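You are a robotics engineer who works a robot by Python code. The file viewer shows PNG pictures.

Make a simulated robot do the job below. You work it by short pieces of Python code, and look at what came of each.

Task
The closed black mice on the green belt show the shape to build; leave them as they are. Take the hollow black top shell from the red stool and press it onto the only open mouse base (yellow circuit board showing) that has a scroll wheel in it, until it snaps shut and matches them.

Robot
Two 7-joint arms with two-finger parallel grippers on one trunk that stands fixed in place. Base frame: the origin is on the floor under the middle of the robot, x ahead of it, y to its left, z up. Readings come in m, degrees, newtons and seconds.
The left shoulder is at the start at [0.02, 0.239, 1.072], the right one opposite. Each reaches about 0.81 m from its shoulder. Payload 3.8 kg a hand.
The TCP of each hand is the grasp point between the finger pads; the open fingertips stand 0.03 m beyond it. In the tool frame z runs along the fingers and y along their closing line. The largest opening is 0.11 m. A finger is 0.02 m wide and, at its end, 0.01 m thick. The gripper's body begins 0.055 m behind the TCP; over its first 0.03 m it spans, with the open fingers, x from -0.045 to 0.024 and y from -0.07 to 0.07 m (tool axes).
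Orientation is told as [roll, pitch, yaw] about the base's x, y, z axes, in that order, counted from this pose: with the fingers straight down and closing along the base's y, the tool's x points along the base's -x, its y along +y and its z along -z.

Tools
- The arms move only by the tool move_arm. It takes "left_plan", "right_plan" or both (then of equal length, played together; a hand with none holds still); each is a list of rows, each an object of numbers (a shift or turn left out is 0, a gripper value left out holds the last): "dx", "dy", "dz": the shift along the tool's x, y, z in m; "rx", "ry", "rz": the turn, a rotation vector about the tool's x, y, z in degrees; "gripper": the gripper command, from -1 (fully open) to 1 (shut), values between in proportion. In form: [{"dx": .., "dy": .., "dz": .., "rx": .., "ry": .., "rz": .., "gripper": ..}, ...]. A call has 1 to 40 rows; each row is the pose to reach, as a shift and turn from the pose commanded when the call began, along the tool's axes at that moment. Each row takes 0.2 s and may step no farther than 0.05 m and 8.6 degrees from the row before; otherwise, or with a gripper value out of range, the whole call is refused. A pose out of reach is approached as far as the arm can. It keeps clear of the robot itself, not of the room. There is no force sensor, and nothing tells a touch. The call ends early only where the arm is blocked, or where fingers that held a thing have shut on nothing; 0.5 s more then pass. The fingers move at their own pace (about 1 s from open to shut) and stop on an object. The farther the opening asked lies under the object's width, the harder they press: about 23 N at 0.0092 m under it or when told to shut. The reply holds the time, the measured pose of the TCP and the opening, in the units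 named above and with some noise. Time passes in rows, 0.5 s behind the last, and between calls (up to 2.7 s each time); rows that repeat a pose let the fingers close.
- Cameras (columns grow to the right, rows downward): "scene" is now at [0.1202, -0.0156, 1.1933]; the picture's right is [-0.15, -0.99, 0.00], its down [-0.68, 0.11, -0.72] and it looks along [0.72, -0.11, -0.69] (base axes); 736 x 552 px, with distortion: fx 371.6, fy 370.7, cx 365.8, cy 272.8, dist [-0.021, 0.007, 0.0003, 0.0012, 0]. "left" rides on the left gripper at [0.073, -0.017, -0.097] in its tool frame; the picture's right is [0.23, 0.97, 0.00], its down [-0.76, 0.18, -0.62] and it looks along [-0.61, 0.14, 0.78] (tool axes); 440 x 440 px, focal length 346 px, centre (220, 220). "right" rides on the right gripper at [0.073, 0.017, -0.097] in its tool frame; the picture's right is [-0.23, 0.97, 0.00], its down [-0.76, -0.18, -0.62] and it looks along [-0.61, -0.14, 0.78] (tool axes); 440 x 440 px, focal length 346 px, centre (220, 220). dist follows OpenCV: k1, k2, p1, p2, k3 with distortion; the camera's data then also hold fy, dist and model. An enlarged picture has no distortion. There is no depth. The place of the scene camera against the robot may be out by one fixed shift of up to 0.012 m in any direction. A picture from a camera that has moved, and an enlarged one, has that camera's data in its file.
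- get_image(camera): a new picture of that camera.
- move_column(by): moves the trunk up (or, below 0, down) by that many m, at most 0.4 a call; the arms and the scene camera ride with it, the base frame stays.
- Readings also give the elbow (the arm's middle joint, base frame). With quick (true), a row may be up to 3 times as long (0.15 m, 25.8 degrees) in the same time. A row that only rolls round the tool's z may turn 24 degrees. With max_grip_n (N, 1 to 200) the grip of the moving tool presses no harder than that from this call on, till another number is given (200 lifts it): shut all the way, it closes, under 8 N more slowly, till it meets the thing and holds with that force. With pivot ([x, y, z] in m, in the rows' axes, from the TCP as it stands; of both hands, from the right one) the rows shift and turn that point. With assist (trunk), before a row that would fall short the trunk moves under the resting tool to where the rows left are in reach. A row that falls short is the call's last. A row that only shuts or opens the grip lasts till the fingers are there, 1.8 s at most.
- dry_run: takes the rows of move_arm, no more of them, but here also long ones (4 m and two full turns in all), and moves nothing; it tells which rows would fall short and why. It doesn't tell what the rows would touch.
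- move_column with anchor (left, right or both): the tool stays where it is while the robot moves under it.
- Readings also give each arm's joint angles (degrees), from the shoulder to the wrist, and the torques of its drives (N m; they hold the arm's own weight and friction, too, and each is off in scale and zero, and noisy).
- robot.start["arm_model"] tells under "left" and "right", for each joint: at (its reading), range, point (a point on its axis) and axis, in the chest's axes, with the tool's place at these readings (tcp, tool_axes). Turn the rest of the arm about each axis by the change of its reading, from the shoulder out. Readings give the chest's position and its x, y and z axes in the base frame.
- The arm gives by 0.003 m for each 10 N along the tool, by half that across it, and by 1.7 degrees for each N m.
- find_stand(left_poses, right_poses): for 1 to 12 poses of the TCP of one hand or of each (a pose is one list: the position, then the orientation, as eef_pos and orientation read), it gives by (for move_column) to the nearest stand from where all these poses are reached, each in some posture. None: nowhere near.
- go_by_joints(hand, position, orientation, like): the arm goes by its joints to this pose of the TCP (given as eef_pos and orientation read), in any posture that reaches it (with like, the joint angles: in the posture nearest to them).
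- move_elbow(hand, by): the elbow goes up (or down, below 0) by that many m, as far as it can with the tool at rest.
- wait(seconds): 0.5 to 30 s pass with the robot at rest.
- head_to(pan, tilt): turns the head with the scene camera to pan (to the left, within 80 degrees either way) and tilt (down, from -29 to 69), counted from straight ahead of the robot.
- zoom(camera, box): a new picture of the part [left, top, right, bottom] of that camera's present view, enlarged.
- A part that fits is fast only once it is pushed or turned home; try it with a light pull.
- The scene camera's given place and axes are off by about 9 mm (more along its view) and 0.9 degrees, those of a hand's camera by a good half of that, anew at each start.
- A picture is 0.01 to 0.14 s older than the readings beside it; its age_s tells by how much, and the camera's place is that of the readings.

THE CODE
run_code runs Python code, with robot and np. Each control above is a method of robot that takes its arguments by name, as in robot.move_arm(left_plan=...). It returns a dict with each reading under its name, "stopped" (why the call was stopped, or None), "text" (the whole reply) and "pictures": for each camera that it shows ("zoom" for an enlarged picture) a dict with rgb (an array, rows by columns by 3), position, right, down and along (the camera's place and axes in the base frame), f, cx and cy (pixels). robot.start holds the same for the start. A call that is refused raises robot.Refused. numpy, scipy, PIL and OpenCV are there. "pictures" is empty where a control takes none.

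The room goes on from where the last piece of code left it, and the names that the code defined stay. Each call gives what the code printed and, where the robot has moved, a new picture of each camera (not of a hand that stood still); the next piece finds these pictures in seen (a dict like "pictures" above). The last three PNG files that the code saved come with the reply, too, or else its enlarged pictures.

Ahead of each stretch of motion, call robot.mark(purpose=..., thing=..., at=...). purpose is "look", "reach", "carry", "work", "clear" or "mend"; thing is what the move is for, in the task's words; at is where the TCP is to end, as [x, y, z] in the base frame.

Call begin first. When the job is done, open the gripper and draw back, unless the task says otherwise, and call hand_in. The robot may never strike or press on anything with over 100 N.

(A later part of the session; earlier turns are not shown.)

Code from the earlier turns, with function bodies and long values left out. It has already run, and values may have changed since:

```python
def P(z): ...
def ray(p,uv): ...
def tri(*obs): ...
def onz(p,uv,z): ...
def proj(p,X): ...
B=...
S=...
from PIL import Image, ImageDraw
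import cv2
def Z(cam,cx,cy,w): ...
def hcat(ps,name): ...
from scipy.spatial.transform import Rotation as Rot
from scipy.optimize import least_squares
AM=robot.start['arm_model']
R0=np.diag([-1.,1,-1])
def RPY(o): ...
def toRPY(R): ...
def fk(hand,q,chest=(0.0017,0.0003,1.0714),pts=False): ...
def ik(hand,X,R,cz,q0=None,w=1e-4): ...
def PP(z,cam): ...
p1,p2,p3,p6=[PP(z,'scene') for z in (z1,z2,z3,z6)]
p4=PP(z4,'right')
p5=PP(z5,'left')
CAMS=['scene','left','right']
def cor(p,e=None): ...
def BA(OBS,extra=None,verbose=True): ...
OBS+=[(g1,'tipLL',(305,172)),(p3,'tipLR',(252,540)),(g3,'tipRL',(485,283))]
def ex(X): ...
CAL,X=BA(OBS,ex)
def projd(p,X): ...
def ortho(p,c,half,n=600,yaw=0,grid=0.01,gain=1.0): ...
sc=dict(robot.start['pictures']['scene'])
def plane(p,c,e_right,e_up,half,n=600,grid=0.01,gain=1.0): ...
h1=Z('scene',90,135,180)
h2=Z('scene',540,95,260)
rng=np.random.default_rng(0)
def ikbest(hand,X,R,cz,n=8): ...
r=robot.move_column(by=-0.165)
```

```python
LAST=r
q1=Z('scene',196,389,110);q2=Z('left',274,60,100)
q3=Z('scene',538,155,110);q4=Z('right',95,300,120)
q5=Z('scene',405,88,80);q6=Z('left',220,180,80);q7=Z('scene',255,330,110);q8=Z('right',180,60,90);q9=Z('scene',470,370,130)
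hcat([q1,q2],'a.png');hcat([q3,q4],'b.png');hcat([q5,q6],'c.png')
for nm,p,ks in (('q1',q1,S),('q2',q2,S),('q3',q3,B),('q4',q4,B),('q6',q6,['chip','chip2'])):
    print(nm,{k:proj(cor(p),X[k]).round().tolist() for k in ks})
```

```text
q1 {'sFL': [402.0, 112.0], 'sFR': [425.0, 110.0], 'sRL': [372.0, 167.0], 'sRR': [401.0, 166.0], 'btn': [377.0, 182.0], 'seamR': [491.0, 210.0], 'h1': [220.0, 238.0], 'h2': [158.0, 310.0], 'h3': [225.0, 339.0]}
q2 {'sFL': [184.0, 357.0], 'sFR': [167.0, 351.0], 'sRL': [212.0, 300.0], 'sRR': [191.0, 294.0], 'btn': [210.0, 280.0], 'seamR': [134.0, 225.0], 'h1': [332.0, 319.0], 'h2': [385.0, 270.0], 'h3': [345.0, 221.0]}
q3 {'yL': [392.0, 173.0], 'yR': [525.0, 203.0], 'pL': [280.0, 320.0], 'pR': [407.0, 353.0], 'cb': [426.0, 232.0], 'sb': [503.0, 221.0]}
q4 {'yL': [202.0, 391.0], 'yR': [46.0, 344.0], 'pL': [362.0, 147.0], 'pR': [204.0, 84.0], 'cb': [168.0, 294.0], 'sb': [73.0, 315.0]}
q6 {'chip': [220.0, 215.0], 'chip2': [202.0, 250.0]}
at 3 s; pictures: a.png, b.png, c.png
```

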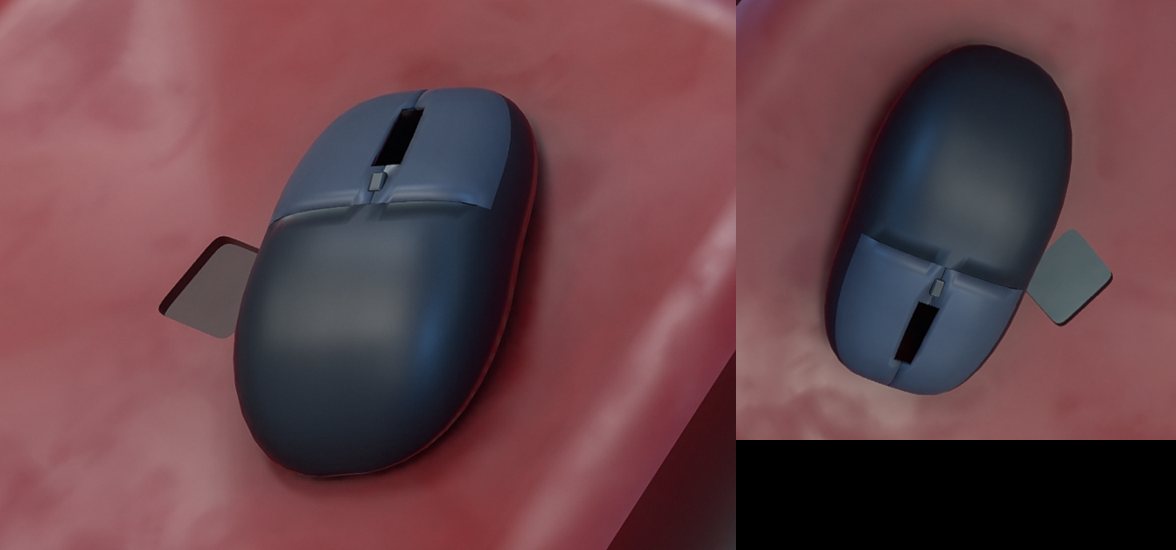

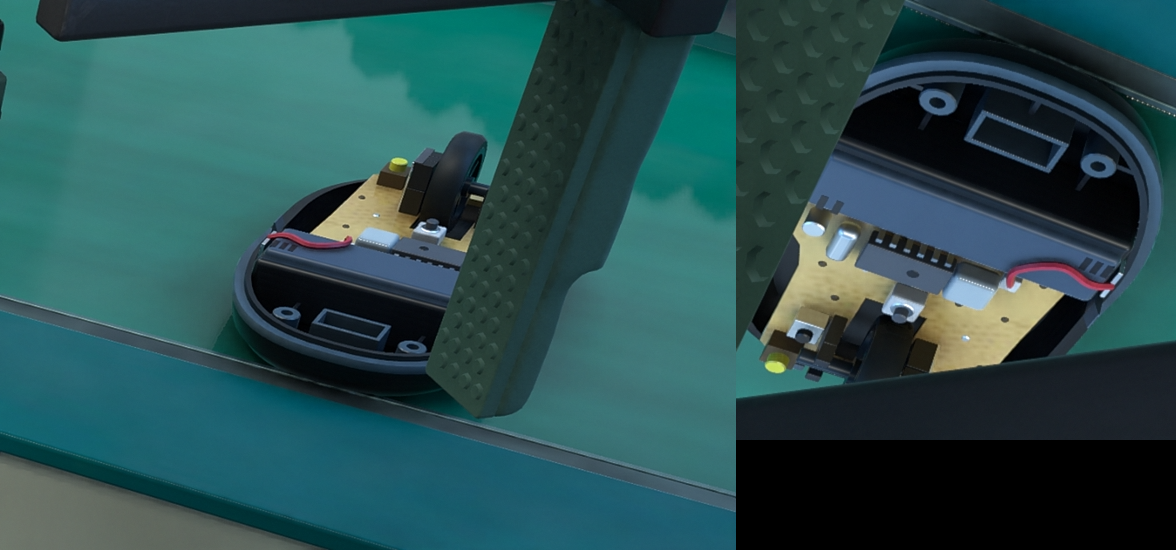

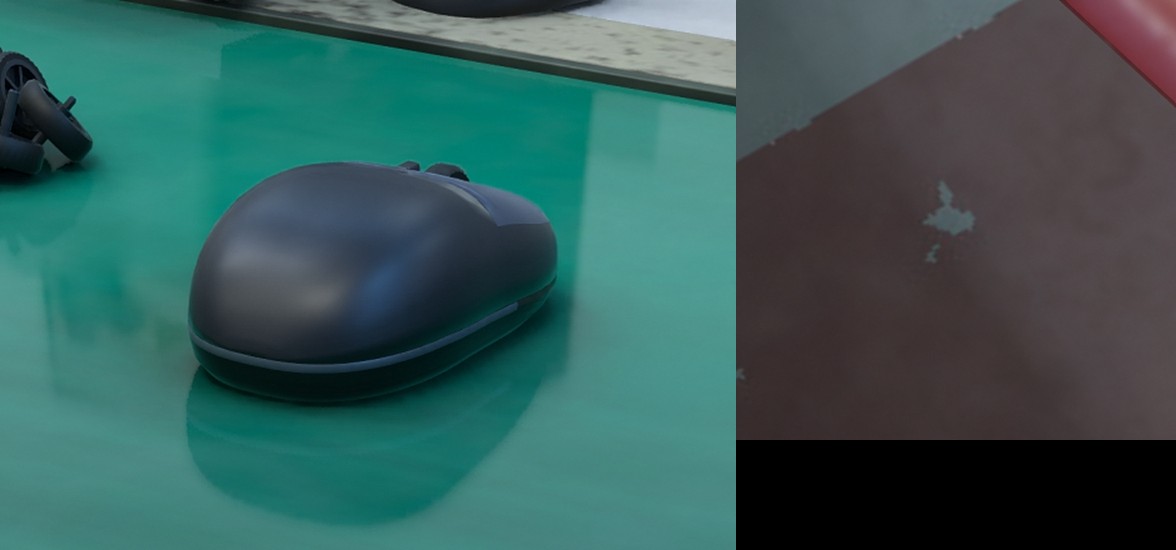

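```python
def key(p): return (p['cam'],)+tuple(np.round(p['position'],4))
ST={}
def cor(p,e=None):
    e=CAL[p['cam']]+ST.get(key(p),0) if e is None else e
    Rc=np.stack([p['right'],p['down'],p['along']],1)
    u,_,vt=np.linalg.svd(Rc);Rc=u@vt
    q=dict(p);q['position']=p['position']+Rc@e[:3];Rn=Rc@Rot.from_rotvec(e[3:]).as_matrix()
    q['right'],q['down'],q['along']=Rn.T;return q
def BA(OBS,extra=None,show=None):
    names=sorted({o[1] for o in OBS});X0=[];sts=sorted({key(o[0]) for o in OBS});ns=len(sts);o0=18+6*ns
    for n in names:
        os_=[(cor(p),uv) for p,k,uv in OBS if k==n]
        X0.append(tri(*os_)[0] if len(os_)>1 else ray(*os_[0])[0]+0.4*ray(*os_[0])[1])
    def unpack(x): return {c:x[6*i:6*i+6] for i,c in enumerate(CAMS)},{s:x[18+6*i:24+6*i] for i,s in enumerate(sts)},{n:x[o0+3*i:o0+3+3*i] for i,n in enumerate(names)}
    keys={id(o[0]):key(o[0]) for o in OBS}
    def f(x):
        C,T,X=unpack(x);r=[];cache={}
        for p,k,uv in OBS:
            if id(p) not in cache: cache[id(p)]=cor(p,C[p['cam']]+T[keys[id(p)]])
            q=cache[id(p)];v=X[k]-q['position'];a=v@q['along'];sg=np.hypot(1.2,p['f']*0.0002/a)
            r+=[(q['cx']+q['f']*(v@q['right'])/a-uv[0])/sg,(q['cy']+q['f']*(v@q['down'])/a-uv[1])/sg]
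        r+=list(C['scene']/np.r_[.007,.007,.009,[np.radians(.6)]*3])
        for c in ('left','right'): r+=list(C[c]/np.r_[.0025,.0025,.004,[np.radians(.32)]*3])
        r+=list((x[18:o0].reshape(-1,6)/np.r_[[.0007]*3,[np.radians(.06)]*3]).ravel())
        if extra: r+=list(extra(X))
        return np.array(r)
    s=least_squares(f,np.r_[np.concatenate([CAL[c] for c in CAMS]),np.zeros(6*ns),np.ravel(X0)],x_scale=0.01,max_nfev=12)
    C,T,X=unpack(s.x);sd=np.sqrt(np.diag(np.linalg.pinv(s.jac.T@s.jac)));sC,_,sX=unpack(sd)
    print('cost',s.cost,len(s.fun)-len(s.x))
    for c in CAMS: print(c,C[c][:3],np.degrees(C[c][3:]),'+-',sC[c][:3],np.degrees(sC[c][3:]))
    for n in names:
        if show is None or n in show: print(n,X[n],sX[n],[np.round(s.fun[2*i:2*i+2],1).tolist() for i,o in enumerate(OBS) if o[1]==n])
    ST.update(T);return C,X
def add(p,off=0,**kw):
    for k,v in kw.items(): OBS.append((p,k,(v[0]-off,v[1])))
add(q1,sFL=(402,110),sFR=(424,109),sRL=(372,166),sRR=(402,164),btn=(378,181),seamR=(491,209),h1=(220,235),h2=(158,310),h3=(225,339))
add(q2,736,sFL=(912,364),sFR=(893,358),sRL=(939,306),sRR=(918,301),btn=(937,287),seamR=(862,233),h1=(1061,326),h2=(1113,277),h3=(1073,229))
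add(q3,yL=(398,162),pL=(286,313),pR=(412,347),cb=(432,222))
add(q4,736,yR=(775,366),pL=(1098,165),pR=(938,102),cb=(902,315),sb=(804,336))
add(q6,736,chip=(952,220),chip2=(933,254))
def ex(X):
    return np.r_[X['chip'][2]/.001,X['chip2'][2]/.001,X['bx0'][2]/.002,(X['fh'][2]-X['h1'][2])/.02,
      (X['tipLL']-[0.4704,0.1227+.055,1.0223])/.0015,(X['tipLR']-[0.461,0.1227-.055,1.0223])/.0015,(X['tipRL']-[0.5218,-0.273+.055,0.948])/.0015,
      (X['tipRR']-[0.531,-0.273-.055,0.784])/.0015]
add(q3,tipRR=(451,394))
CAL,X=BA(OBS,ex)
```

```text
cost 27.386513866840726 96
scene [ 0.008  -0.0121  0.0248] [ 0.0776 -0.054   1.1411] +- [0.0019 0.0015 0.0016] [0.173  0.1891 0.1512]
left [ 0.0018 -0.0021  0.0002] [ 0.0045 -0.2945 -0.3289] +- [0.0014 0.0018 0.0024] [0.1639 0.1756 0.1843]
right [ 0.0034 -0.0021  0.0105] [-0.2229 -0.1453 -0.1979] +- [0.0012 0.0014 0.0018] [0.1751 0.1668 0.1822]
btn [0.5218 0.2046 0.4727] [0.0029 0.0019 0.0036] [[0.5, 0.1], [-0.0, 0.1], [-0.4, -0.1], [0.1, 0.0]]
bx0 [ 0.6041 -0.3381  0.0005] [0.0031 0.0026 0.0019] [[-0.7, 0.1], [-0.6, 0.0]]
bx1 [ 0.6032 -0.3395  0.3598] [0.0025 0.0019 0.0027] [[0.1, 0.0], [0.1, 0.0]]
bx2 [ 0.6161 -0.33    0.1847] [0.0029 0.0022 0.0033] [[-0.1, -0.0], [-0.1, -0.0]]
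bx3 [ 0.5875 -0.3286  0.1861] [0.0028 0.0022 0.0032] [[0.2, 0.1], [0.2, 0.1]]
cb [ 0.6378 -0.3912  0.7652] [0.0023 0.0017 0.0016] [[0.1, -0.1], [0.4, -0.0], [-0.4, 0.2], [-0.6, 0.1]]
chip [ 0.9961  0.2364 -0.    ] [0.0041 0.0032 0.001 ] [[-0.6, -0.6], [0.1, -0.1], [-0.3, -0.2], [-0.3, -0.3]]
chip2 [1.0229 0.2309 0.    ] [0.0041 0.0032 0.001 ] [[0.5, 0.7], [-0.1, 0.1], [0.3, 0.3], [0.1, 0.3]]
fh [1.3524 0.7711 0.4475] [0.0192 0.0127 0.0121] [[0.1, -0.0], [0.2, 0.0]]
h1 [0.5312 0.2552 0.4451] [0.003  0.0021 0.0037] [[-1.3, 0.1], [-1.3, 0.0], [-0.2, 0.4], [-0.7, 0.1]]
h2 [0.5119 0.2667 0.4449] [0.003  0.0021 0.0038] [[0.2, 0.4], [0.2, 0.2], [-0.0, -0.3], [0.0, -0.1]]
h3 [0.5007 0.248  0.4443] [0.0029 0.0021 0.0038] [[-0.1, 0.1], [0.4, 0.4], [0.2, -0.2], [-0.1, -0.4]]
pL [ 0.6129 -0.344   0.7594] [0.0022 0.0015 0.0016] [[0.2, 0.2], [0.0, 0.1], [0.1, -0.1], [0.1, 0.0]]
pR [ 0.5928 -0.3635  0.7593] [0.0021 0.0016 0.0016] [[-0.2, 0.4], [-0.1, 0.2], [0.1, -0.3], [-0.0, -0.0]]
sFL [0.5503 0.2062 0.4619] [0.003  0.0019 0.0036] [[-0.5, 0.1], [-0.6, 0.0], [-0.1, 0.2], [-0.2, 0.1]]
sFR [0.5494 0.1998 0.4625] [0.003  0.0019 0.0036] [[0.6, -0.3], [0.7, -0.1], [0.8, -0.4], [1.3, -0.2]]
sRL [0.5279 0.2076 0.4708] [0.0029 0.0019 0.0036] [[0.3, -0.0], [0.2, -0.4], [-0.0, 0.0], [0.1, 0.4]]
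sRR [0.5283 0.2008 0.469 ] [0.0029 0.0018 0.0036] [[0.6, -0.3], [-0.1, -0.1], [-0.3, 0.2], [0.3, 0.1]]
sb [ 0.6408 -0.4129  0.7646] [0.0024 0.0018 0.0017] [[0.3, 0.0], [0.3, 0.1], [0.0, -0.0]]
seamR [0.5132 0.1774 0.4653] [0.0028 0.0018 0.0036] [[-0.3, -0.0], [-0.2, 0.3], [0.1, 0.0], [-0.0, -0.3]]
tipLL [0.4699 0.1792 1.0233] [0.0013 0.0012 0.0011] [[0.2, 0.0]]
tipLR [0.4616 0.0668 1.0229] [0.0014 0.001  0.001 ] [[-0.1, 0.1]]
tipRL [ 0.5214 -0.2189  0.9481] [0.0013 0.001  0.001 ] [[-0.1, -0.0]]
tipRR [ 0.5306 -0.3287  0.7843] [0.0013 0.0012 0.0011] [[-0.1, 0.0]]
yL [ 0.6696 -0.4003  0.7654] [0.0024 0.0018 0.0017] [[-0.2, -0.5], [-0.0, -0.2], [0.2, 0.3]]
yR [ 0.6465 -0.4215  0.7661] [0.0024 0.0019 0.0018] [[0.4, -0.4], [-0.1, -0.2], [0.4, -0.1]]
at 3 s; pictures: none, as the robot has not moved
```

```python
from scipy.spatial.transform import Slerp
from scipy.interpolate import PchipInterpolator, CubicSpline
def Rz(a): return Rot.from_euler('z',a,degrees=True).as_matrix()
def Ry(a): return Rot.from_euler('y',a,degrees=True).as_matrix()
def Rx(a): return Rot.from_euler('x',a,degrees=True).as_matrix()
CMD={'left':(np.array([0.4702,0.1228,0.888]),R0.copy()),'right':(np.array([0.5311,-0.273,0.8133]),R0.copy())}
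def rows(hand,poses,grip=None):
    X0,Rr=CMD[hand];out=[]
    for i,(x,R) in enumerate(poses):
        d=Rr.T@(x-X0);rv=Rot.from_matrix(Rr.T@R).as_rotvec(degrees=True)
        row=dict(zip(['dx','dy','dz','rx','ry','rz'],map(float,np.r_[d,rv])))
        if grip is not None: row['gripper']=float(grip[i] if np.ndim(grip) else grip)
        out.append(row)
    return out
def ease(n,ramp=0.2):
    t=(np.arange(n)+.5)/n;v=np.minimum(1,np.minimum(t,1-t)/ramp);return np.cumsum(v)/v.sum()
def path(start,end,n,ctrl=(),ramp=0.2,rot_end=1.0):
    (Xa,Ra),(Xb,Rb)=start,end;s=ease(n,ramp);rv=Rot.from_matrix(Ra.T@Rb).as_rotvec()
    pts=np.array([Xa,*ctrl,Xb],float);tt=np.linspace(0,1,400);cur=np.repeat(pts[:,None,:],400,1)
    while len(cur)>1: cur=cur[:-1]*(1-tt)[None,:,None]+cur[1:]*tt[None,:,None]
    cur=cur[0];L=np.r_[0,np.cumsum(np.linalg.norm(np.diff(cur,axis=0),axis=1))]+tt*1e-9;L/=L[-1]
    return [(np.array([np.interp(u,L,cur[:,k]) for k in range(3)]),Ra@Rot.from_rotvec(rv*min(1,u/rot_end)).as_matrix()) for u in s]
def chk(hand,poses):
    ps=[CMD[hand]]+poses
    return max(np.linalg.norm(a[0]-b[0]) for a,b in zip(ps,ps[1:])),max(np.degrees(Rot.from_matrix(a[1].T@b[1]).magnitude()) for a,b in zip(ps,ps[1:]))
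LOG=[]
def go(left=None,right=None,gl=None,gr=None,**kw):
    global LAST
    a={}
    if left: a['left_plan']=rows('left',left,gl)
    if right: a['right_plan']=rows('right',right,gr)
    LAST=robot.move_arm(**a,**kw)
    if left: CMD['left']=left[-1]
    if right: CMD['right']=right[-1]
    print(LAST['text']);print('stopped',LAST['stopped'])
    for h in ('left','right'):
        print(h,'err',np.array(LAST[h+'_eef_pos'])-CMD[h][0],Rot.from_matrix(RPY(LAST[h+'_orientation'])@CMD[h][1].T).as_rotvec(degrees=True))
    LOG.append((dict(CMD),{k:v for k,v in LAST.items() if k!='pictures'}))
    return LAST
shc=np.array([0.5102,0.2062,0.445]);shyaw=-5
RL=Rz(shyaw)@Ry(8)@Rz(180)@R0
tipL=shc+Rz(shyaw)@np.array([0.027,0,0.004]);XL=tipL-0.03*RL[:,2]
print(XL)
pre=(XL+[0,0,0.075],RL)
pl=path(CMD['left'],pre,25,ctrl=[pre[0]+[0,0,0.13]],ramp=0.14)
print(chk('left',pl))
print(robot.dry_run(left_plan=rows('left',pl+[(XL+[0,0,.03],RL),(XL,RL),(XL-[0,0,.008],RL)]))['text'])
q=LAST['left_joint angles']
for x,R in pl[::4]+[(XL,RL)]:
    q,e=ik('left',x,R,0.908,q);print(q.round(),round(e,4))
for hy in (30,45,60,75,90):
  for hc in ([0.43,0.0,0.72],[0.43,-0.05,0.78]):
    Rs=Rz(hy);RLh=Rs@Ry(8)@Rz(180)@R0;XLh=hc+Rs@np.array([0.027,0,0.004])-0.03*RLh[:,2]
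    RRh=Rs@Ry(-30)@R0;XRh=hc+Rs@np.array([-0.010,0,0.008])-0.03*RRh[:,2]
    a,ea=ik('left',XLh,RLh,0.908,q);b,eb=ik('right',XRh,RRh,0.908)
    print(hy,hc,a.round(),round(ea,4),b.round(),round(eb,4))
```

```text
[0.5413 0.2035 0.4787]
(np.float64(0.0164243250278366), np.float64(8.113147762852867))
every row is in reach
[ 102.   27.  -77.   86.  -80.  109. -116.] 0.0
[ 98.  29. -81.  86. -84. 105. -94.] 0.0
[ 94.  30. -84.  84. -88. 102. -66.] 0.0
[ 88.  29. -87.  79. -92.  97. -39.] 0.0
[ 82.  28. -89.  72. -94.  93. -12.] 0.0
[ 76.  26. -89.  63. -96.  87.  14.] 0.0
[ 73.  24. -89.  58. -96.  83.  29.] 0.0
[ 66.  17. -90.  43. -98.  76.  22.] 0.0
30 [0.43, 0.0, 0.72] [ 90.  15. -83.  83. -83.  95.  99.] 0.0 [  74.   24.  -71.  122. -124.   93. -121.] 0.0
30 [0.43, -0.05, 0.78] [ 96.   5. -82.  72. -79.  99.  99.] 0.0 [  79.   32.  -64.  125. -112.   96. -124.] 0.0
45 [0.43, 0.0, 0.72] [ 89.  17. -83.  87. -84.  93. 115.] 0.0 [  73.   29.  -69.  121. -117.   85. -139.] 0.0
45 [0.43, -0.05, 0.78] [ 97.   8. -82.  77. -78.  96. 116.] 0.0 [  78.   36.  -62.  123. -106.   89. -143.] 0.0
60 [0.43, 0.0, 0.72] [ 89.  20. -83.  91. -85.  92. 132.] 0.0 [  72.   31.  -67.  117. -109.   80. -159.] 0.0
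60 [0.43, -0.05, 0.78] [ 97.  11. -83.  82. -78.  94. 133.] 0.0 [  76.   38.  -60.  119.  -99.   86. -163.] 0.0
75 [0.43, 0.0, 0.72] [ 88.  22. -82.  95. -87.  91. 149.] 0.0 [  99.   34.  -99.  114.  -90.   54. -172.] 0.0108
75 [0.43, -0.05, 0.78] [ 98.  13. -84.  87. -79.  92. 150.] 0.0 [  88.   41.  -74.  118.  -90.   74. -172.] 0.0247
90 [0.43, 0.0, 0.72] [ 87.  23. -80.  99. -89.  91. 166.] 0.0 [ 117.   28. -122.  118.  -90.   33. -172.] 0.0537
90 [0.43, -0.05, 0.78] [ 98.  14. -84.  91. -80.  90. 168.] 0.0 [  99.   41.  -87.  121.  -90.   66. -172.] 0.072
at 3 s; pictures: scene
```

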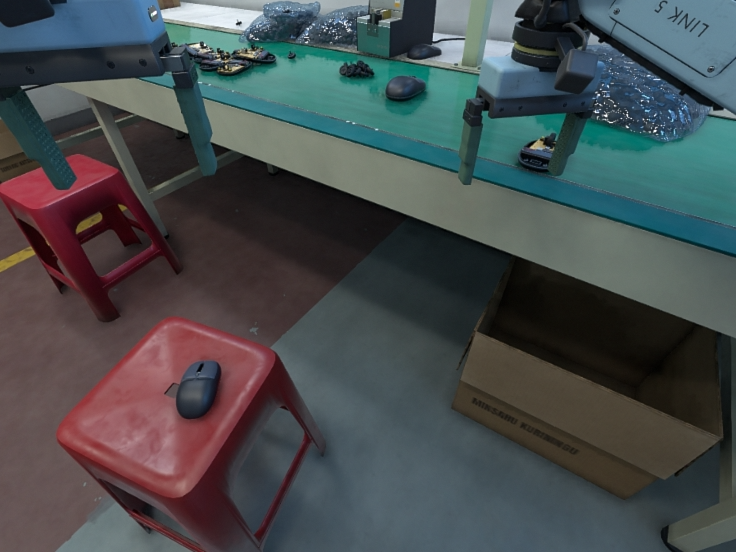

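```python
robot.mark(purpose='reach',thing='hollow black top shell on the red stool',at=XL.tolist())
r=go(left=pl,gl=-1)
```

```text
clock: 8.0
left_eef_pos: [0.5418, 0.2045, 0.554]
left_orientation: [0.2, -7.9, 175.1]
left_opening: 0.1099
left_joint angles: [77.8, 23.4, -99.8, 57.2, -87.5, 78.5, 29.0]
left_joint torques: [17.57, -0.66, 4.24, 0.94, 0.02, -0.01, 0.07]
left_elbow: [0.3193, 0.34, 0.8333]
right_eef_pos: [0.5309, -0.2724, 0.8126]
right_orientation: [0.0, 0.0, 0.0]
right_opening: 0.1099
right_joint angles: [87.0, 38.6, -67.1, 77.3, -97.3, 109.9, -143.0]
right_joint torques: [17.46, 1.75, 6.4, 1.83, -0.03, 0.09, 0.14]
right_elbow: [0.2867, -0.4215, 0.9032]
left joints allow a turn about the tool's z of: [200.0, -140.0]
trunk travel left (down, up): [-0.004, 0.566]
chest position: [0.001, -0.0005, 0.9079]
chest axes: [[1.0, 0.0, 0.0], [0.0, 1.0, 0.0], [0.0, 0.0, 1.0]]
head pan, tilt: [-8.9, 43.6]
stopped None
left err [0.0005 0.001  0.0003] [-0.206  -0.0825  0.1277]
right err [-0.0002  0.0006 -0.0007] [0. 0. 0.]
at 8 s; pictures: scene, left
```

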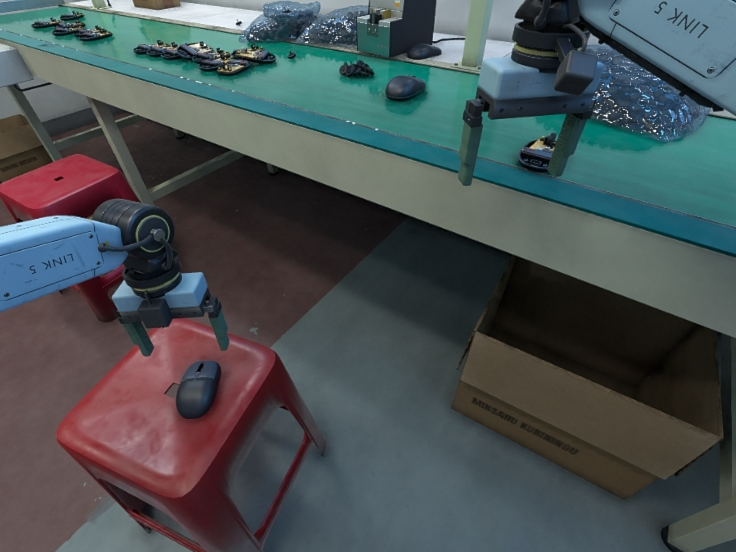

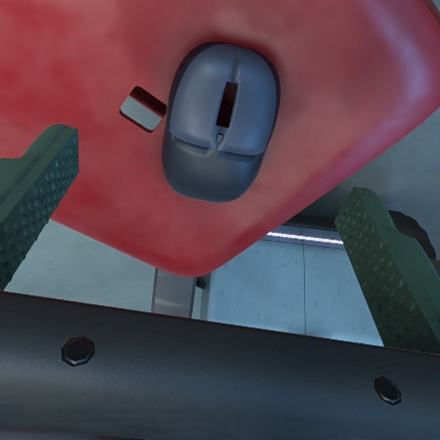

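```python
r1=Z('left',200,120,180);r2=Z('left',222,125,100);r3=Z('scene',175,310,150);r4=Z('left',145,108,74)
hcat([r1,r2,r4],'a.png');hcat([r3],'b.png')
r5=Z('scene',205,58,160);r6=Z('scene',75,30,110);hcat([r5,r6],'c.png')
for nm,p,ks in (('r2',r2,S),('r4',r4,S)):
    print(nm,{k:proj(cor(p),X[k]).round().tolist() for k in ks})
```

```text
r2 {'sFL': [220.0, 13.0], 'sFR': [272.0, 31.0], 'sRL': [180.0, 220.0], 'sRR': [235.0, 217.0], 'btn': [196.0, 274.0], 'seamR': [390.0, 327.0], 'h1': [-167.0, 40.0], 'h2': [-245.0, 160.0], 'h3': [-109.0, 246.0]}
r4 {'sFL': [678.0, 41.0], 'sFR': [748.0, 66.0], 'sRL': [624.0, 320.0], 'sRR': [698.0, 317.0], 'btn': [646.0, 394.0], 'seamR': [907.0, 465.0], 'h1': [155.0, 78.0], 'h2': [49.0, 240.0], 'h3': [233.0, 357.0]}
at 8 s; pictures: a.png, b.png, c.png
```

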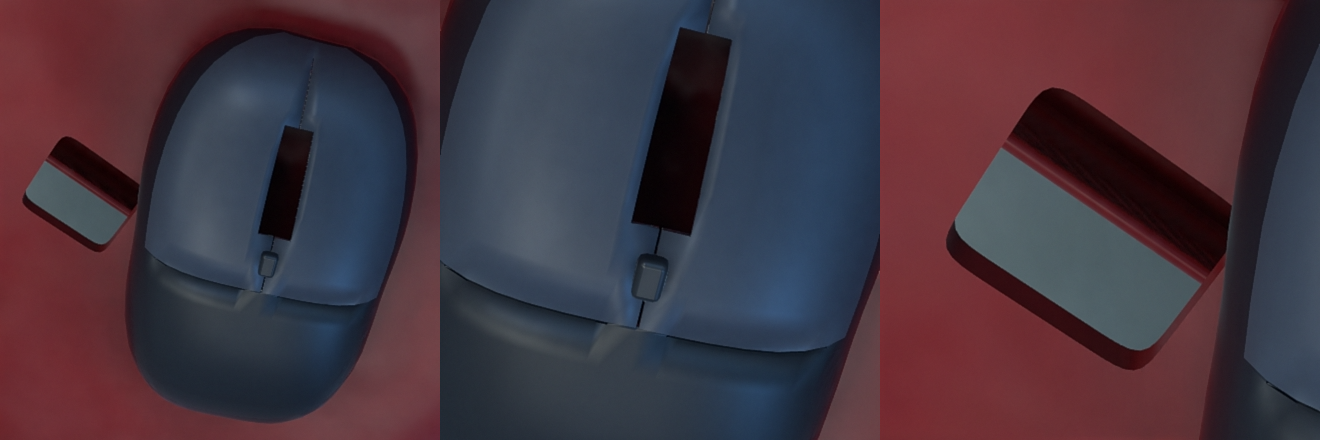

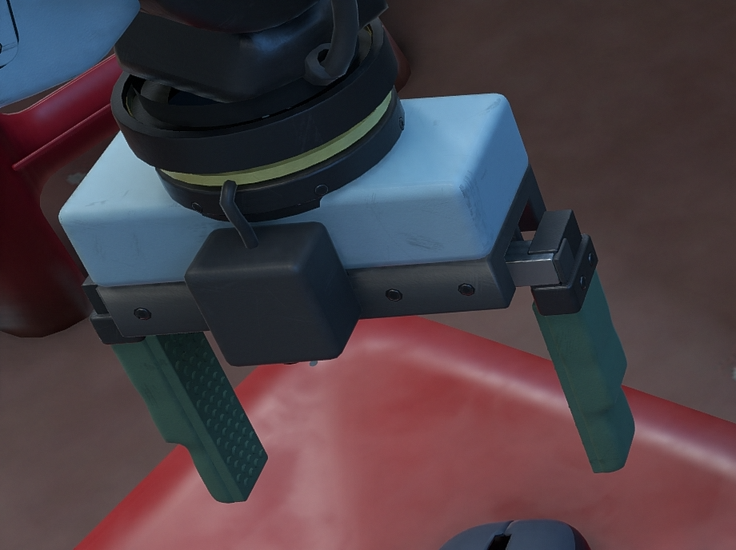

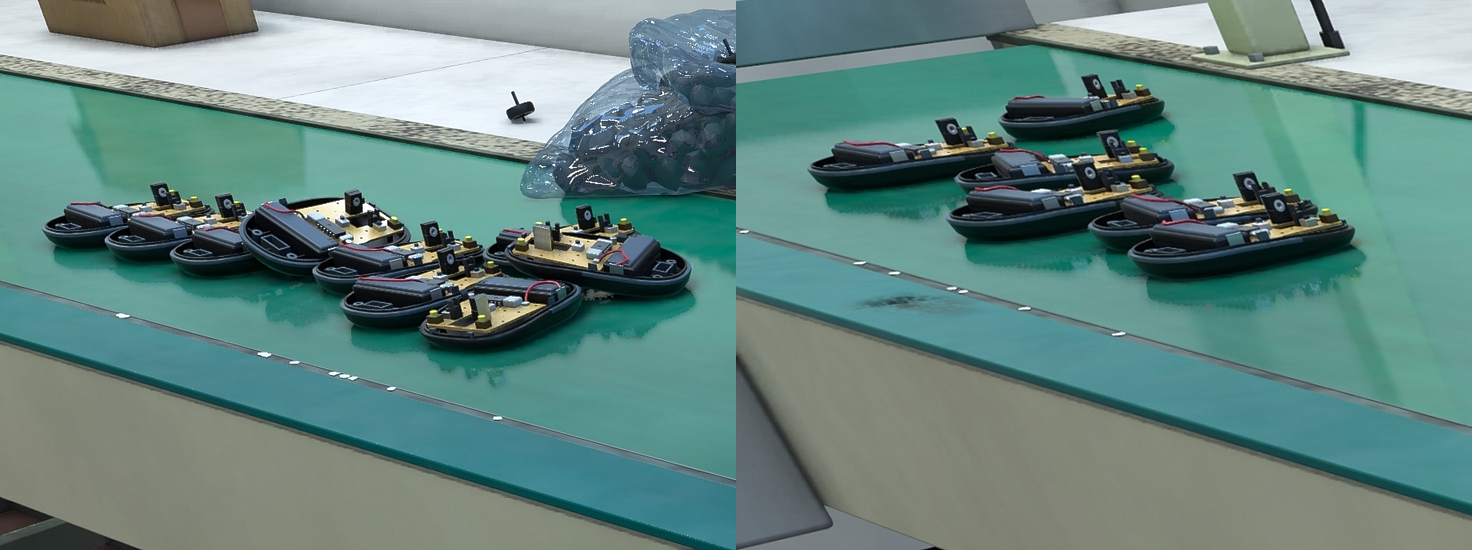

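```python
t1=Z('left',55,150,90);t2=Z('left',365,215,90);t3=Z('right',60,210,90);t4=Z('right',385,145,90)
print(q1['position'],r3['position'],q1['along'],r3['along']);print(q4['position'],t3['position'],q4['along'],t3['along'])
print(r1['position'],RL.T@(r1['position']-CMD['left'][0]),[RL.T@r1[k] for k in ('right','down','along')])
def toolpic(p):
    s=-1 if p['cam']=='left' else 1
    q=dict(p);q['position']=np.array([0.0732,0.0168*s,-0.0973]);q['right']=np.array([-0.2276*s,0.9738,0]);q['down']=np.array([-0.7612,-0.1775*s,-0.6238]);q['along']=np.array([-0.6072,-0.1425*s,0.7816]);return q
def draw(p,pts,col=(255,0,0),closed=False,img=None,gain=1.4):
    im=(255*(p['rgb']/255.)**(1/gain)).astype(np.uint8).copy() if img is None else img
    uv=projd(cor(p),np.array(pts))
    cv2.polylines(im,[(uv*16).astype(np.int32)],closed,col,1,cv2.LINE_AA,4);return im
def pad(y,z=0.03): return [[0.01,y,-0.03],[0.01,y,z],[-0.01,y,z],[-0.01,y,-0.03]]
hcat([draw(toolpic(t1),pad(-.055)),draw(toolpic(t2),pad(.055))],'a.png')
hcat([draw(toolpic(t3),pad(-.055)),draw(toolpic(t4),pad(.055))],'b.png')
```

```text
[ 0.1201 -0.0155  1.0278] [ 0.1202 -0.0156  1.0276] [ 0.7158 -0.1123 -0.6892] [ 0.7158 -0.1123 -0.6893]
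[ 0.458  -0.2555  0.9108] [ 0.4589 -0.2556  0.9085] [ 0.6074 -0.1433 -0.7814] [ 0.606  -0.1424 -0.7826]
[0.6271 0.2139 0.6397] [ 0.0718 -0.0179 -0.0969] [array([ 0.2299,  0.9732, -0.0052]), array([-0.7624,  0.1768, -0.6226]), array([-0.6049,  0.1472,  0.7826])]
at 8 s; pictures: a.png, b.png
```

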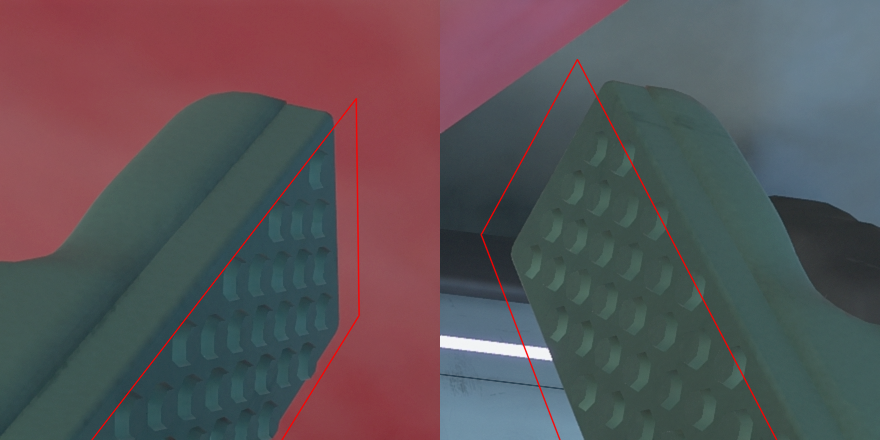

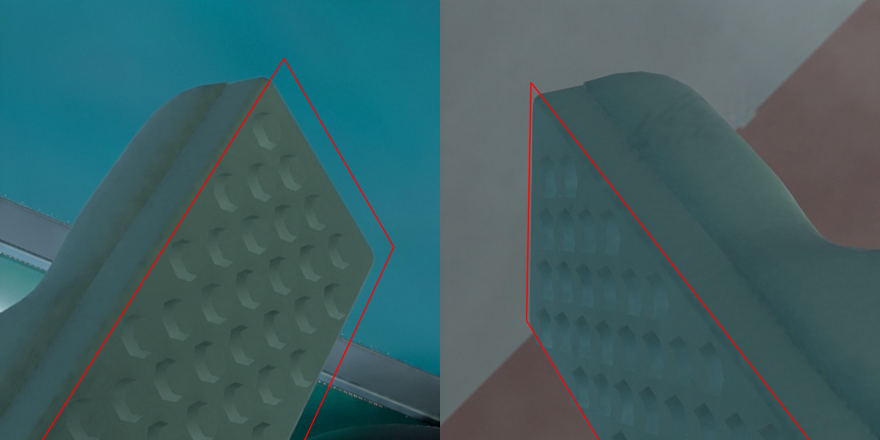

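```python
def BA(OBS,extra=None,show=None):
    names=sorted({o[1] for o in OBS});X0=[];sts=sorted({key(o[0]) for o in OBS});ns=len(sts);o0=18+6*ns
    for n in names:
        os_=[(cor(p),uv) for p,k,uv in OBS if k==n]
        X0.append(tri(*os_)[0] if len(os_)>1 else ray(*os_[0])[0]+0.3*ray(*os_[0])[1])
    def unpack(x): return {c:x[6*i:6*i+6] for i,c in enumerate(CAMS)},{s:x[18+6*i:24+6*i] for i,s in enumerate(sts)},{n:x[o0+3*i:o0+3+3*i] for i,n in enumerate(names)}
    si=np.array([sts.index(key(o[0])) for o in OBS]);ci=np.array([CAMS.index(o[0]['cam']) for o in OBS]);ni=np.array([names.index(o[1]) for o in OBS])
    z=[cor(o[0],np.zeros(6)) for o in OBS];Rc=np.array([np.stack([q['right'],q['down'],q['along']],1) for q in z]);Pc=np.array([q['position'] for q in z])
    F=np.array([q['f'] for q in z]);Cc=np.array([[q['cx'],q['cy']] for q in z]);UV=np.array([o[2] for o in OBS],float)
    ssd=np.array([np.r_[[.0005]*3,[np.radians(.03)]*3] if s[0]=='scene' else (np.r_[[.0003]*3,[np.radians(.05)]*3] if s[3]<0 else np.r_[[.0009]*3,[np.radians(.1)]*3]) for s in sts])
    def f(x):
        e=x[:18].reshape(3,6)[ci]+x[18:o0].reshape(-1,6)[si];Xp=x[o0:].reshape(-1,3)[ni]
        v=np.einsum('nji,nj->ni',Rc,Xp-Pc)-e[:,:3];v=Rot.from_rotvec(-e[:,3:]).apply(v)
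        r=((Cc+F[:,None]*v[:,:2]/v[:,2:]-UV)/np.hypot(1.2,F*0.0002/v[:,2])[:,None]).ravel()
        pr=x[:18]/np.r_[.007,.007,.016,[np.radians(.6)]*3,[.0035,.0035,.008,*[np.radians(.35)]*3]*2]
        return np.r_[r,pr,(x[18:o0].reshape(-1,6)/ssd).ravel(),extra(unpack(x)[2]) if extra else []]
    s=least_squares(f,np.r_[np.concatenate([CAL[c] for c in CAMS]),np.zeros(6*ns),np.ravel(X0)],x_scale=0.01,max_nfev=30)
    C,T,X=unpack(s.x);sd=np.sqrt(np.diag(np.linalg.pinv(s.jac.T@s.jac)));sC,_,sX=unpack(sd)
    print('cost',s.cost,len(s.fun)-len(s.x))
    for c in CAMS: print(c,C[c][:3],np.degrees(C[c][3:]),'+-',sC[c][:3],np.degrees(sC[c][3:]))
    for n in names:
        if show is None or n in show: print(n,X[n],sX[n],[np.round(s.fun[2*i:2*i+2],1).tolist() for i,o in enumerate(OBS) if o[1]==n])
    ST.update(T);return C,X
add(r2,440,sFL=(680,28),sFR=(731,39),sRL=(631,222),sRR=(691,235),btn=(649,280),seamR=(845,340))
add(r1,seamL=(146,247));add(q2,736,seamL=(1022,290));add(p5,seamL=(287,238))
add(r4,880,h1=(1050,87),h2=(946,245),h3=(1133,371))
add(toolpic(t1),Lpm=(333,113),Lmm=(339,330));add(toolpic(t2),Lpp=(167,79),Lmp=(70,254))
add(toolpic(t3),Rpm=(268,76),Rmm=(375,258));add(toolpic(t4),Rpp=(94,96),Rmp=(91,328))
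add(r3,u1=(245,502),u2=(268,458),u3=(596,473))
PRE=CMD['left']
def ex(X):
    L=np.mean([X[h+k][2] for h in 'LR' for k in ('pm','mm','pp','mp')]);H=np.mean([abs(X[h+k][1]) for h in 'LR' for k in ('pm','mm','pp','mp')]);W=np.mean([abs(X[h+k][0]) for h in 'LR' for k in ('pm','mm','pp','mp')])
    sg={'p':1,'m':-1}
    o=[(X[h+k]-[sg[k[0]]*W,sg[k[1]]*H,L])/.0001 for h in 'LR' for k in ('pm','mm','pp','mp')]
    return np.r_[np.ravel(o),(L-.029)/.002,(H-.0553)/.0004,(W-.0097)/.0005,X['chip'][2]/.001,X['chip2'][2]/.001,X['bx0'][2]/.002,(X['fh'][2]-X['h1'][2])/.02,
      (X['tipLL']-[0.4702,0.1227+H,1.0513-L])/.001,(X['tipLR']-[0.4702-W,0.1227-H,1.0513-L])/.001,(X['tipRL']-[0.531-W,-0.273+H,0.977-L])/.001,
      (X['tipRR']-[0.531,-0.273-H,0.8128-L])/.001,
      (X['u1']-PRE[0]-PRE[1]@[-W,-H,L])/.001,(X['u2']-PRE[0]-PRE[1]@[W,-H,L])/.001,(X['u3']-PRE[0]-PRE[1]@[-W,H,L])/.001]
CAL,X=BA(OBS,ex)
hcat([ortho(q2,[0.51,0.206,0.448],0.065,n=520,yaw=-5,gain=1.4),ortho(r1,[0.51,0.206,0.448],0.065,n=520,yaw=-5,gain=1.4),ortho(q1,[0.51,0.206,0.448],0.065,n=520,yaw=-5,gain=1.4)],'a.png')
```

```text
cost 27.013524339374307 142
scene [ 0.0057 -0.0132  0.0259] [0.013  0.1916 1.1414] +- [0.0012 0.0016 0.0013] [0.1056 0.1078 0.071 ]
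left [ 0.0018 -0.0028  0.0027] [ 0.0626 -0.4882 -0.2288] +- [0.0005 0.0011 0.0014] [0.1283 0.1198 0.0982]
right [ 0.0046 -0.0021  0.0099] [-0.2015 -0.3581 -0.2076] +- [0.0005 0.0011 0.0014] [0.1508 0.1293 0.0976]
Lmm [-0.0097 -0.0557  0.0283] [0.0001 0.0003 0.0017] [[0.0, -0.3]]
Lmp [-0.0097  0.0557  0.0283] [0.0001 0.0003 0.0017] [[-0.3, -0.1]]
Lpm [ 0.0097 -0.0557  0.0283] [0.0001 0.0003 0.0017] [[0.1, 0.1]]
Lpp [0.0097 0.0557 0.0283] [0.0001 0.0003 0.0017] [[-0.1, 0.3]]
Rmm [-0.0097 -0.0557  0.0283] [0.0001 0.0003 0.0017] [[0.2, 0.1]]
Rmp [-0.0097  0.0557  0.0283] [0.0001 0.0003 0.0017] [[-0.1, 0.1]]
Rpm [ 0.0097 -0.0557  0.0283] [0.0001 0.0003 0.0017] [[-0.3, -0.2]]
Rpp [0.0097 0.0557 0.0283] [0.0001 0.0003 0.0017] [[0.2, 0.0]]
btn [0.5221 0.2032 0.4731] [0.0007 0.0006 0.0019] [[0.4, 0.4], [0.3, 0.4], [-0.4, 0.3], [0.2, 0.4], [0.5, 0.1]]
bx0 [ 0.6029 -0.3404  0.0006] [0.002  0.0014 0.0019] [[-0.7, 0.1], [-0.6, 0.1]]
bx1 [ 0.6022 -0.3405  0.3607] [0.0015 0.0011 0.0026] [[0.1, 0.0], [0.1, 0.0]]
bx2 [ 0.615  -0.3316  0.1854] [0.0018 0.0013 0.0031] [[-0.1, -0.0], [-0.1, -0.0]]
bx3 [ 0.5864 -0.3302  0.1869] [0.0017 0.0013 0.0031] [[0.2, 0.1], [0.2, 0.1]]
cb [ 0.637  -0.3909  0.7661] [0.0013 0.001  0.002 ] [[-0.0, -0.2], [0.4, -0.0], [-0.3, 0.2], [-0.6, 0.0]]
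chip [ 0.995   0.2325 -0.0001] [0.0025 0.0017 0.001 ] [[-0.8, -0.5], [0.1, -0.2], [-0.3, -0.2], [-0.4, -0.2]]
chip2 [1.0218 0.2269 0.    ] [0.0026 0.0017 0.001 ] [[0.3, 0.7], [-0.2, -0.0], [0.3, 0.3], [-0.0, 0.3]]
fh [1.3544 0.767  0.4437] [0.0165 0.0109 0.0107] [[0.2, -0.1], [0.3, -0.0]]
h1 [0.5315 0.2534 0.4458] [0.0008 0.0007 0.0019] [[-1.4, 0.1], [-1.0, 0.1], [-0.4, 0.4], [-0.3, 0.2], [0.5, -0.1]]
h2 [0.5124 0.2649 0.4452] [0.0008 0.0007 0.0019] [[0.6, 0.4], [0.3, 0.4], [0.4, -0.2], [0.1, 0.1], [-0.4, 0.2]]
h3 [0.5008 0.246  0.4455] [0.0008 0.0007 0.0019] [[0.4, -0.1], [0.2, -0.0], [0.6, -0.5], [-0.3, -0.8], [-0.9, 0.0]]
pL [ 0.6122 -0.3436  0.7602] [0.0011 0.0008 0.002 ] [[0.1, 0.3], [0.1, 0.1], [0.1, -0.1], [0.1, 0.1]]
pR [ 0.592  -0.3631  0.7602] [0.0011 0.0009 0.002 ] [[-0.3, 0.5], [0.0, 0.2], [0.2, -0.2], [-0.0, 0.1]]
sFL [0.5499 0.2041 0.4635] [0.0008 0.0007 0.0019] [[-0.3, -0.0], [-0.9, -0.5], [-0.1, -0.2], [-0.6, -0.1], [-0.5, -0.1]]
sFR [0.5494 0.198  0.4633] [0.0008 0.0007 0.0019] [[0.9, -0.3], [0.6, -0.1], [1.0, -0.4], [1.0, -0.0], [-0.5, 0.1]]
sRL [0.5284 0.2063 0.4707] [0.0007 0.0006 0.0019] [[0.1, 0.3], [0.6, 0.2], [-0.2, 0.6], [0.5, 1.0], [0.9, 0.1]]
sRR [0.5279 0.1989 0.4708] [0.0007 0.0006 0.0019] [[0.4, -0.4], [0.0, -0.7], [-0.8, -0.2], [0.3, -0.2], [0.3, -0.3]]
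sb [ 0.6399 -0.4126  0.7654] [0.0014 0.0012 0.0022] [[0.3, -0.0], [0.3, 0.0], [0.0, -0.1]]
seamL [0.5181 0.2314 0.4664] [0.0008 0.0007 0.0019] [[-0.2, 0.0], [0.0, -0.5], [-0.3, 0.5]]
seamR [0.513  0.1759 0.4666] [0.0007 0.0006 0.0019] [[-0.6, 0.0], [-0.1, 0.0], [-0.2, -0.1], [-0.1, -0.4], [0.4, -0.2]]
tipLL [0.47   0.1787 1.0231] [0.0009 0.0007 0.0018] [[0.1, -0.0]]
tipLR [0.4607 0.0668 1.0234] [0.0009 0.0006 0.0018] [[-0.1, 0.1]]
tipRL [ 0.521  -0.2178  0.9486] [0.0009 0.0006 0.0018] [[-0.2, -0.1]]
tipRR [ 0.531  -0.3287  0.7846] [0.0008 0.0008 0.0018] [[-0.0, 0.0]]
u1 [0.5322 0.2604 0.527 ] [0.0008 0.0007 0.0018] [[0.1, -0.2]]
u2 [0.5514 0.2587 0.5242] [0.0008 0.0007 0.0018] [[0.1, -0.2]]
u3 [0.5231 0.1486 0.527 ] [0.0008 0.0006 0.0018] [[-0.3, 0.1]]
yL [ 0.6688 -0.4001  0.7661] [0.0015 0.0011 0.0021] [[-0.3, -0.6], [-0.1, -0.3], [0.2, 0.3]]
yR [ 0.6457 -0.4212  0.767 ] [0.0014 0.0013 0.0022] [[0.4, -0.5], [-0.1, -0.3], [0.4, -0.2]]
at 8 s; pictures: a.png
```

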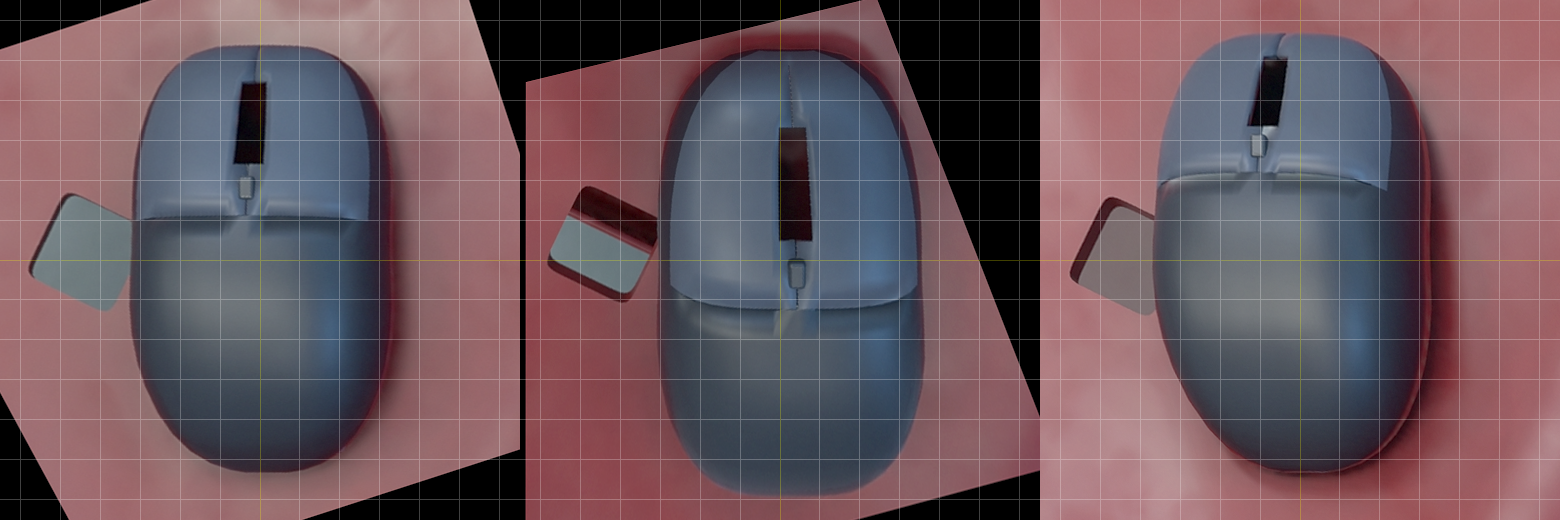

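```python
LT=0.0283
shc=np.array([0.5101,0.2046,0.4455]);shyaw=-5.1
SF={k:Rz(shyaw).T@(X[k]-shc) for k in ('sFL','sFR','sRL','sRR','btn','seamL','seamR')};print(SF)
RL=Rz(shyaw)@Ry(8)@Rz(180)@R0
XL=shc+Rz(shyaw)@np.array([0.026,-0.0004,0.004])-LT*RL[:,2]
pl=path(CMD['left'],(XL,RL),7,ramp=0.35)
robot.mark(purpose='reach',thing='hollow black top shell on the red stool',at=XL.tolist())
r=go(left=pl+[(XL,RL)]*2,gl=list(np.linspace(-0.93,-0.5,7))+[-0.5,1],max_grip_n=16)
```

```text
{'sFL': array([0.0397, 0.003 , 0.018 ]), 'sFR': array([ 0.0397, -0.003 ,  0.0178]), 'sRL': array([0.018 , 0.0033, 0.0252]), 'sRR': array([ 0.0182, -0.0041,  0.0253]), 'btn': array([ 0.0121, -0.0003,  0.0276]), 'seamL': array([0.0055, 0.0274, 0.0209]), 'seamR': array([ 0.0055, -0.0283,  0.0211])}
clock: 10.5
left_eef_pos: [0.5401, 0.2027, 0.4783]
left_orientation: [0.0, -8.0, 174.8]
left_opening: 0.0627
left_joint angles: [69.9, 16.5, -100.3, 42.8, -88.6, 72.4, 22.1]
left_joint torques: [16.45, -1.53, 2.66, 0.79, 0.11, -0.16, 0.18]
left_elbow: [0.3151, 0.3052, 0.792]
right_eef_pos: [0.5307, -0.2724, 0.8127]
right_orientation: [0.0, 0.0, 0.0]
right_opening: 0.1099
right_joint angles: [87.0, 38.6, -67.1, 77.4, -97.3, 109.9, -143.0]
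right_joint torques: [17.6, 1.55, 6.53, 1.49, -0.06, 0.1, 0.04]
right_elbow: [0.2867, -0.4215, 0.9032]
left joints allow a turn about the tool's z of: [190.0, -150.0]
trunk travel left (down, up): [-0.004, 0.566]
chest position: [0.0008, -0.0005, 0.9079]
chest axes: [[1.0, 0.0, 0.0002], [0.0, 1.0, 0.0001], [-0.0002, -0.0001, 1.0]]
head pan, tilt: [-8.9, 43.6]
stopped None
left err [0.0002 0.0012 0.0008] [ 0.  -0.  -0.1]
right err [-0.0004  0.0006 -0.0006] [0. 0. 0.]
at 11 s; pictures: scene, left
```

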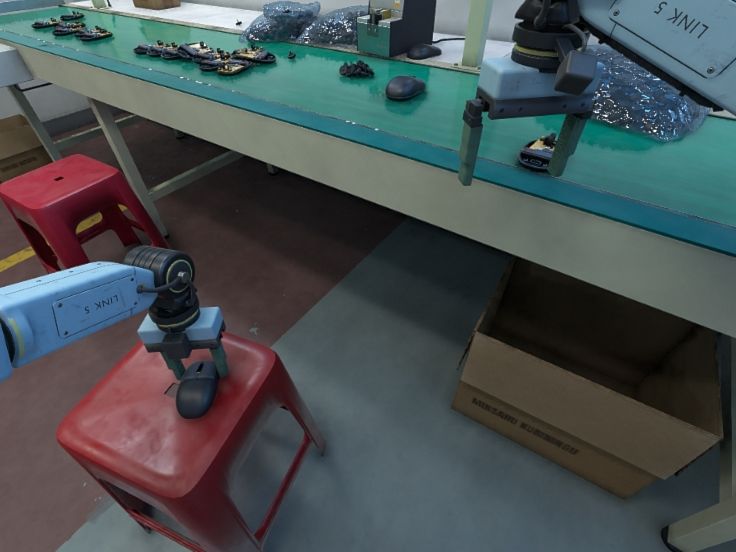

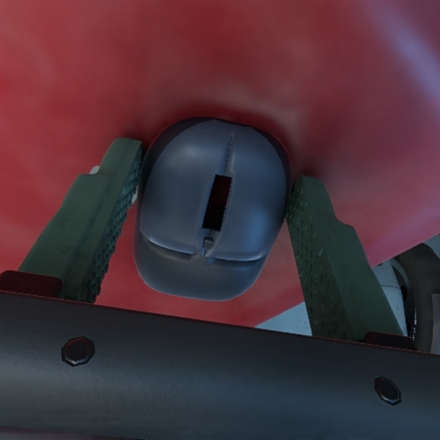

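```python
s1=Z('scene',196,389,110);s2=Z('left',215,210,200);s3=Z('left',212,220,160)
hcat([s1,s2],'a.png')
TL=(RL.T@Rz(shyaw),RL.T@(shc-XL))  # shell in left tool
def handover(hc,hy,tilt=30,gx=-0.010,gz=0.008,pit=0):
    Rs=Rz(hy)@Ry(pit);RLh=Rs@TL[0].T;XLh=np.array(hc)-RLh@TL[1]
    RRh=Rs@Ry(-tilt)@R0;XRh=hc+Rs@np.array([gx,0,gz])-LT*RRh[:,2]
    return (XLh,RLh),(XRh,RRh)
def segd(a,b,c,d):
    t=np.linspace(0,1,30)[:,None];A=a+(b-a)*t;Bq=c+(d-c)*t
    return np.linalg.norm(A[:,None]-Bq[None],axis=2).min()
for hy in (35,45,55,65):
  for hc in ([0.46,0.03,0.70],[0.46,-0.02,0.74]):
    Lh,Rh=handover(hc,hy)
    a,ea=ik('left',*Lh,0.908,LAST['left_joint angles']);b,eb=ik('right',*Rh,0.908)
    pa=fk('left',a,(0,0,.908),True)[2];pb=fk('right',b,(0,0,.908),True)[2]
    print(hy,hc,a.round(),b.round(),round(ea+eb,4),'forearms',round(segd(pa[3],pa[5],pb[3],pb[5]),3))
    print(robot.dry_run(left_plan=rows('left',path(CMD['left'],Lh,14)),right_plan=rows('right',path(CMD['right'],Rh,14,ctrl=[Rh[0]-0.12*Rh[1][:,2]])))['text'])
```

```text
35 [0.46, 0.03, 0.7] [ 95.  18. -95.  79. -77.  86.  96.] [  73.   21.  -73.  112. -125.   86. -130.] 0.0 forearms 0.177
every row is in reach
35 [0.46, -0.02, 0.74] [ 99.   9. -94.  72. -73.  89.  97.] [  76.   28.  -68.  117. -118.   89. -133.] 0.0 forearms 0.177
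every row is in reach
45 [0.46, 0.03, 0.7] [ 95.  19. -96.  82. -77.  84. 106.] [  72.   23.  -72.  111. -120.   82. -142.] 0.0 forearms 0.177
every row is in reach
45 [0.46, -0.02, 0.74] [ 99.  11. -95.  75. -73.  87. 108.] [  75.   31.  -67.  116. -113.   84. -145.] 0.0 forearms 0.177
every row is in reach
55 [0.46, 0.03, 0.7] [ 96.  21. -96.  85. -77.  83. 117.] [  72.   25.  -71.  109. -115.   78. -155.] 0.0 forearms 0.177
every row is in reach
55 [0.46, -0.02, 0.74] [100.  13. -96.  78. -73.  85. 119.] [  74.   32.  -66.  113. -108.   82. -159.] 0.0 forearms 0.177
every row is in reach
65 [0.46, 0.03, 0.7] [ 96.  23. -97.  88. -78.  81. 129.] [  71.   25.  -70.  106. -109.   77. -169.] 0.0 forearms 0.177
every row is in reach
65 [0.46, -0.02, 0.74] [101.  14. -96.  81. -73.  83. 130.] [  75.   33.  -66.  110. -101.   79. -172.] 0.0 forearms 0.177
every row is in reach
at 11 s; pictures: scene, a.png
```

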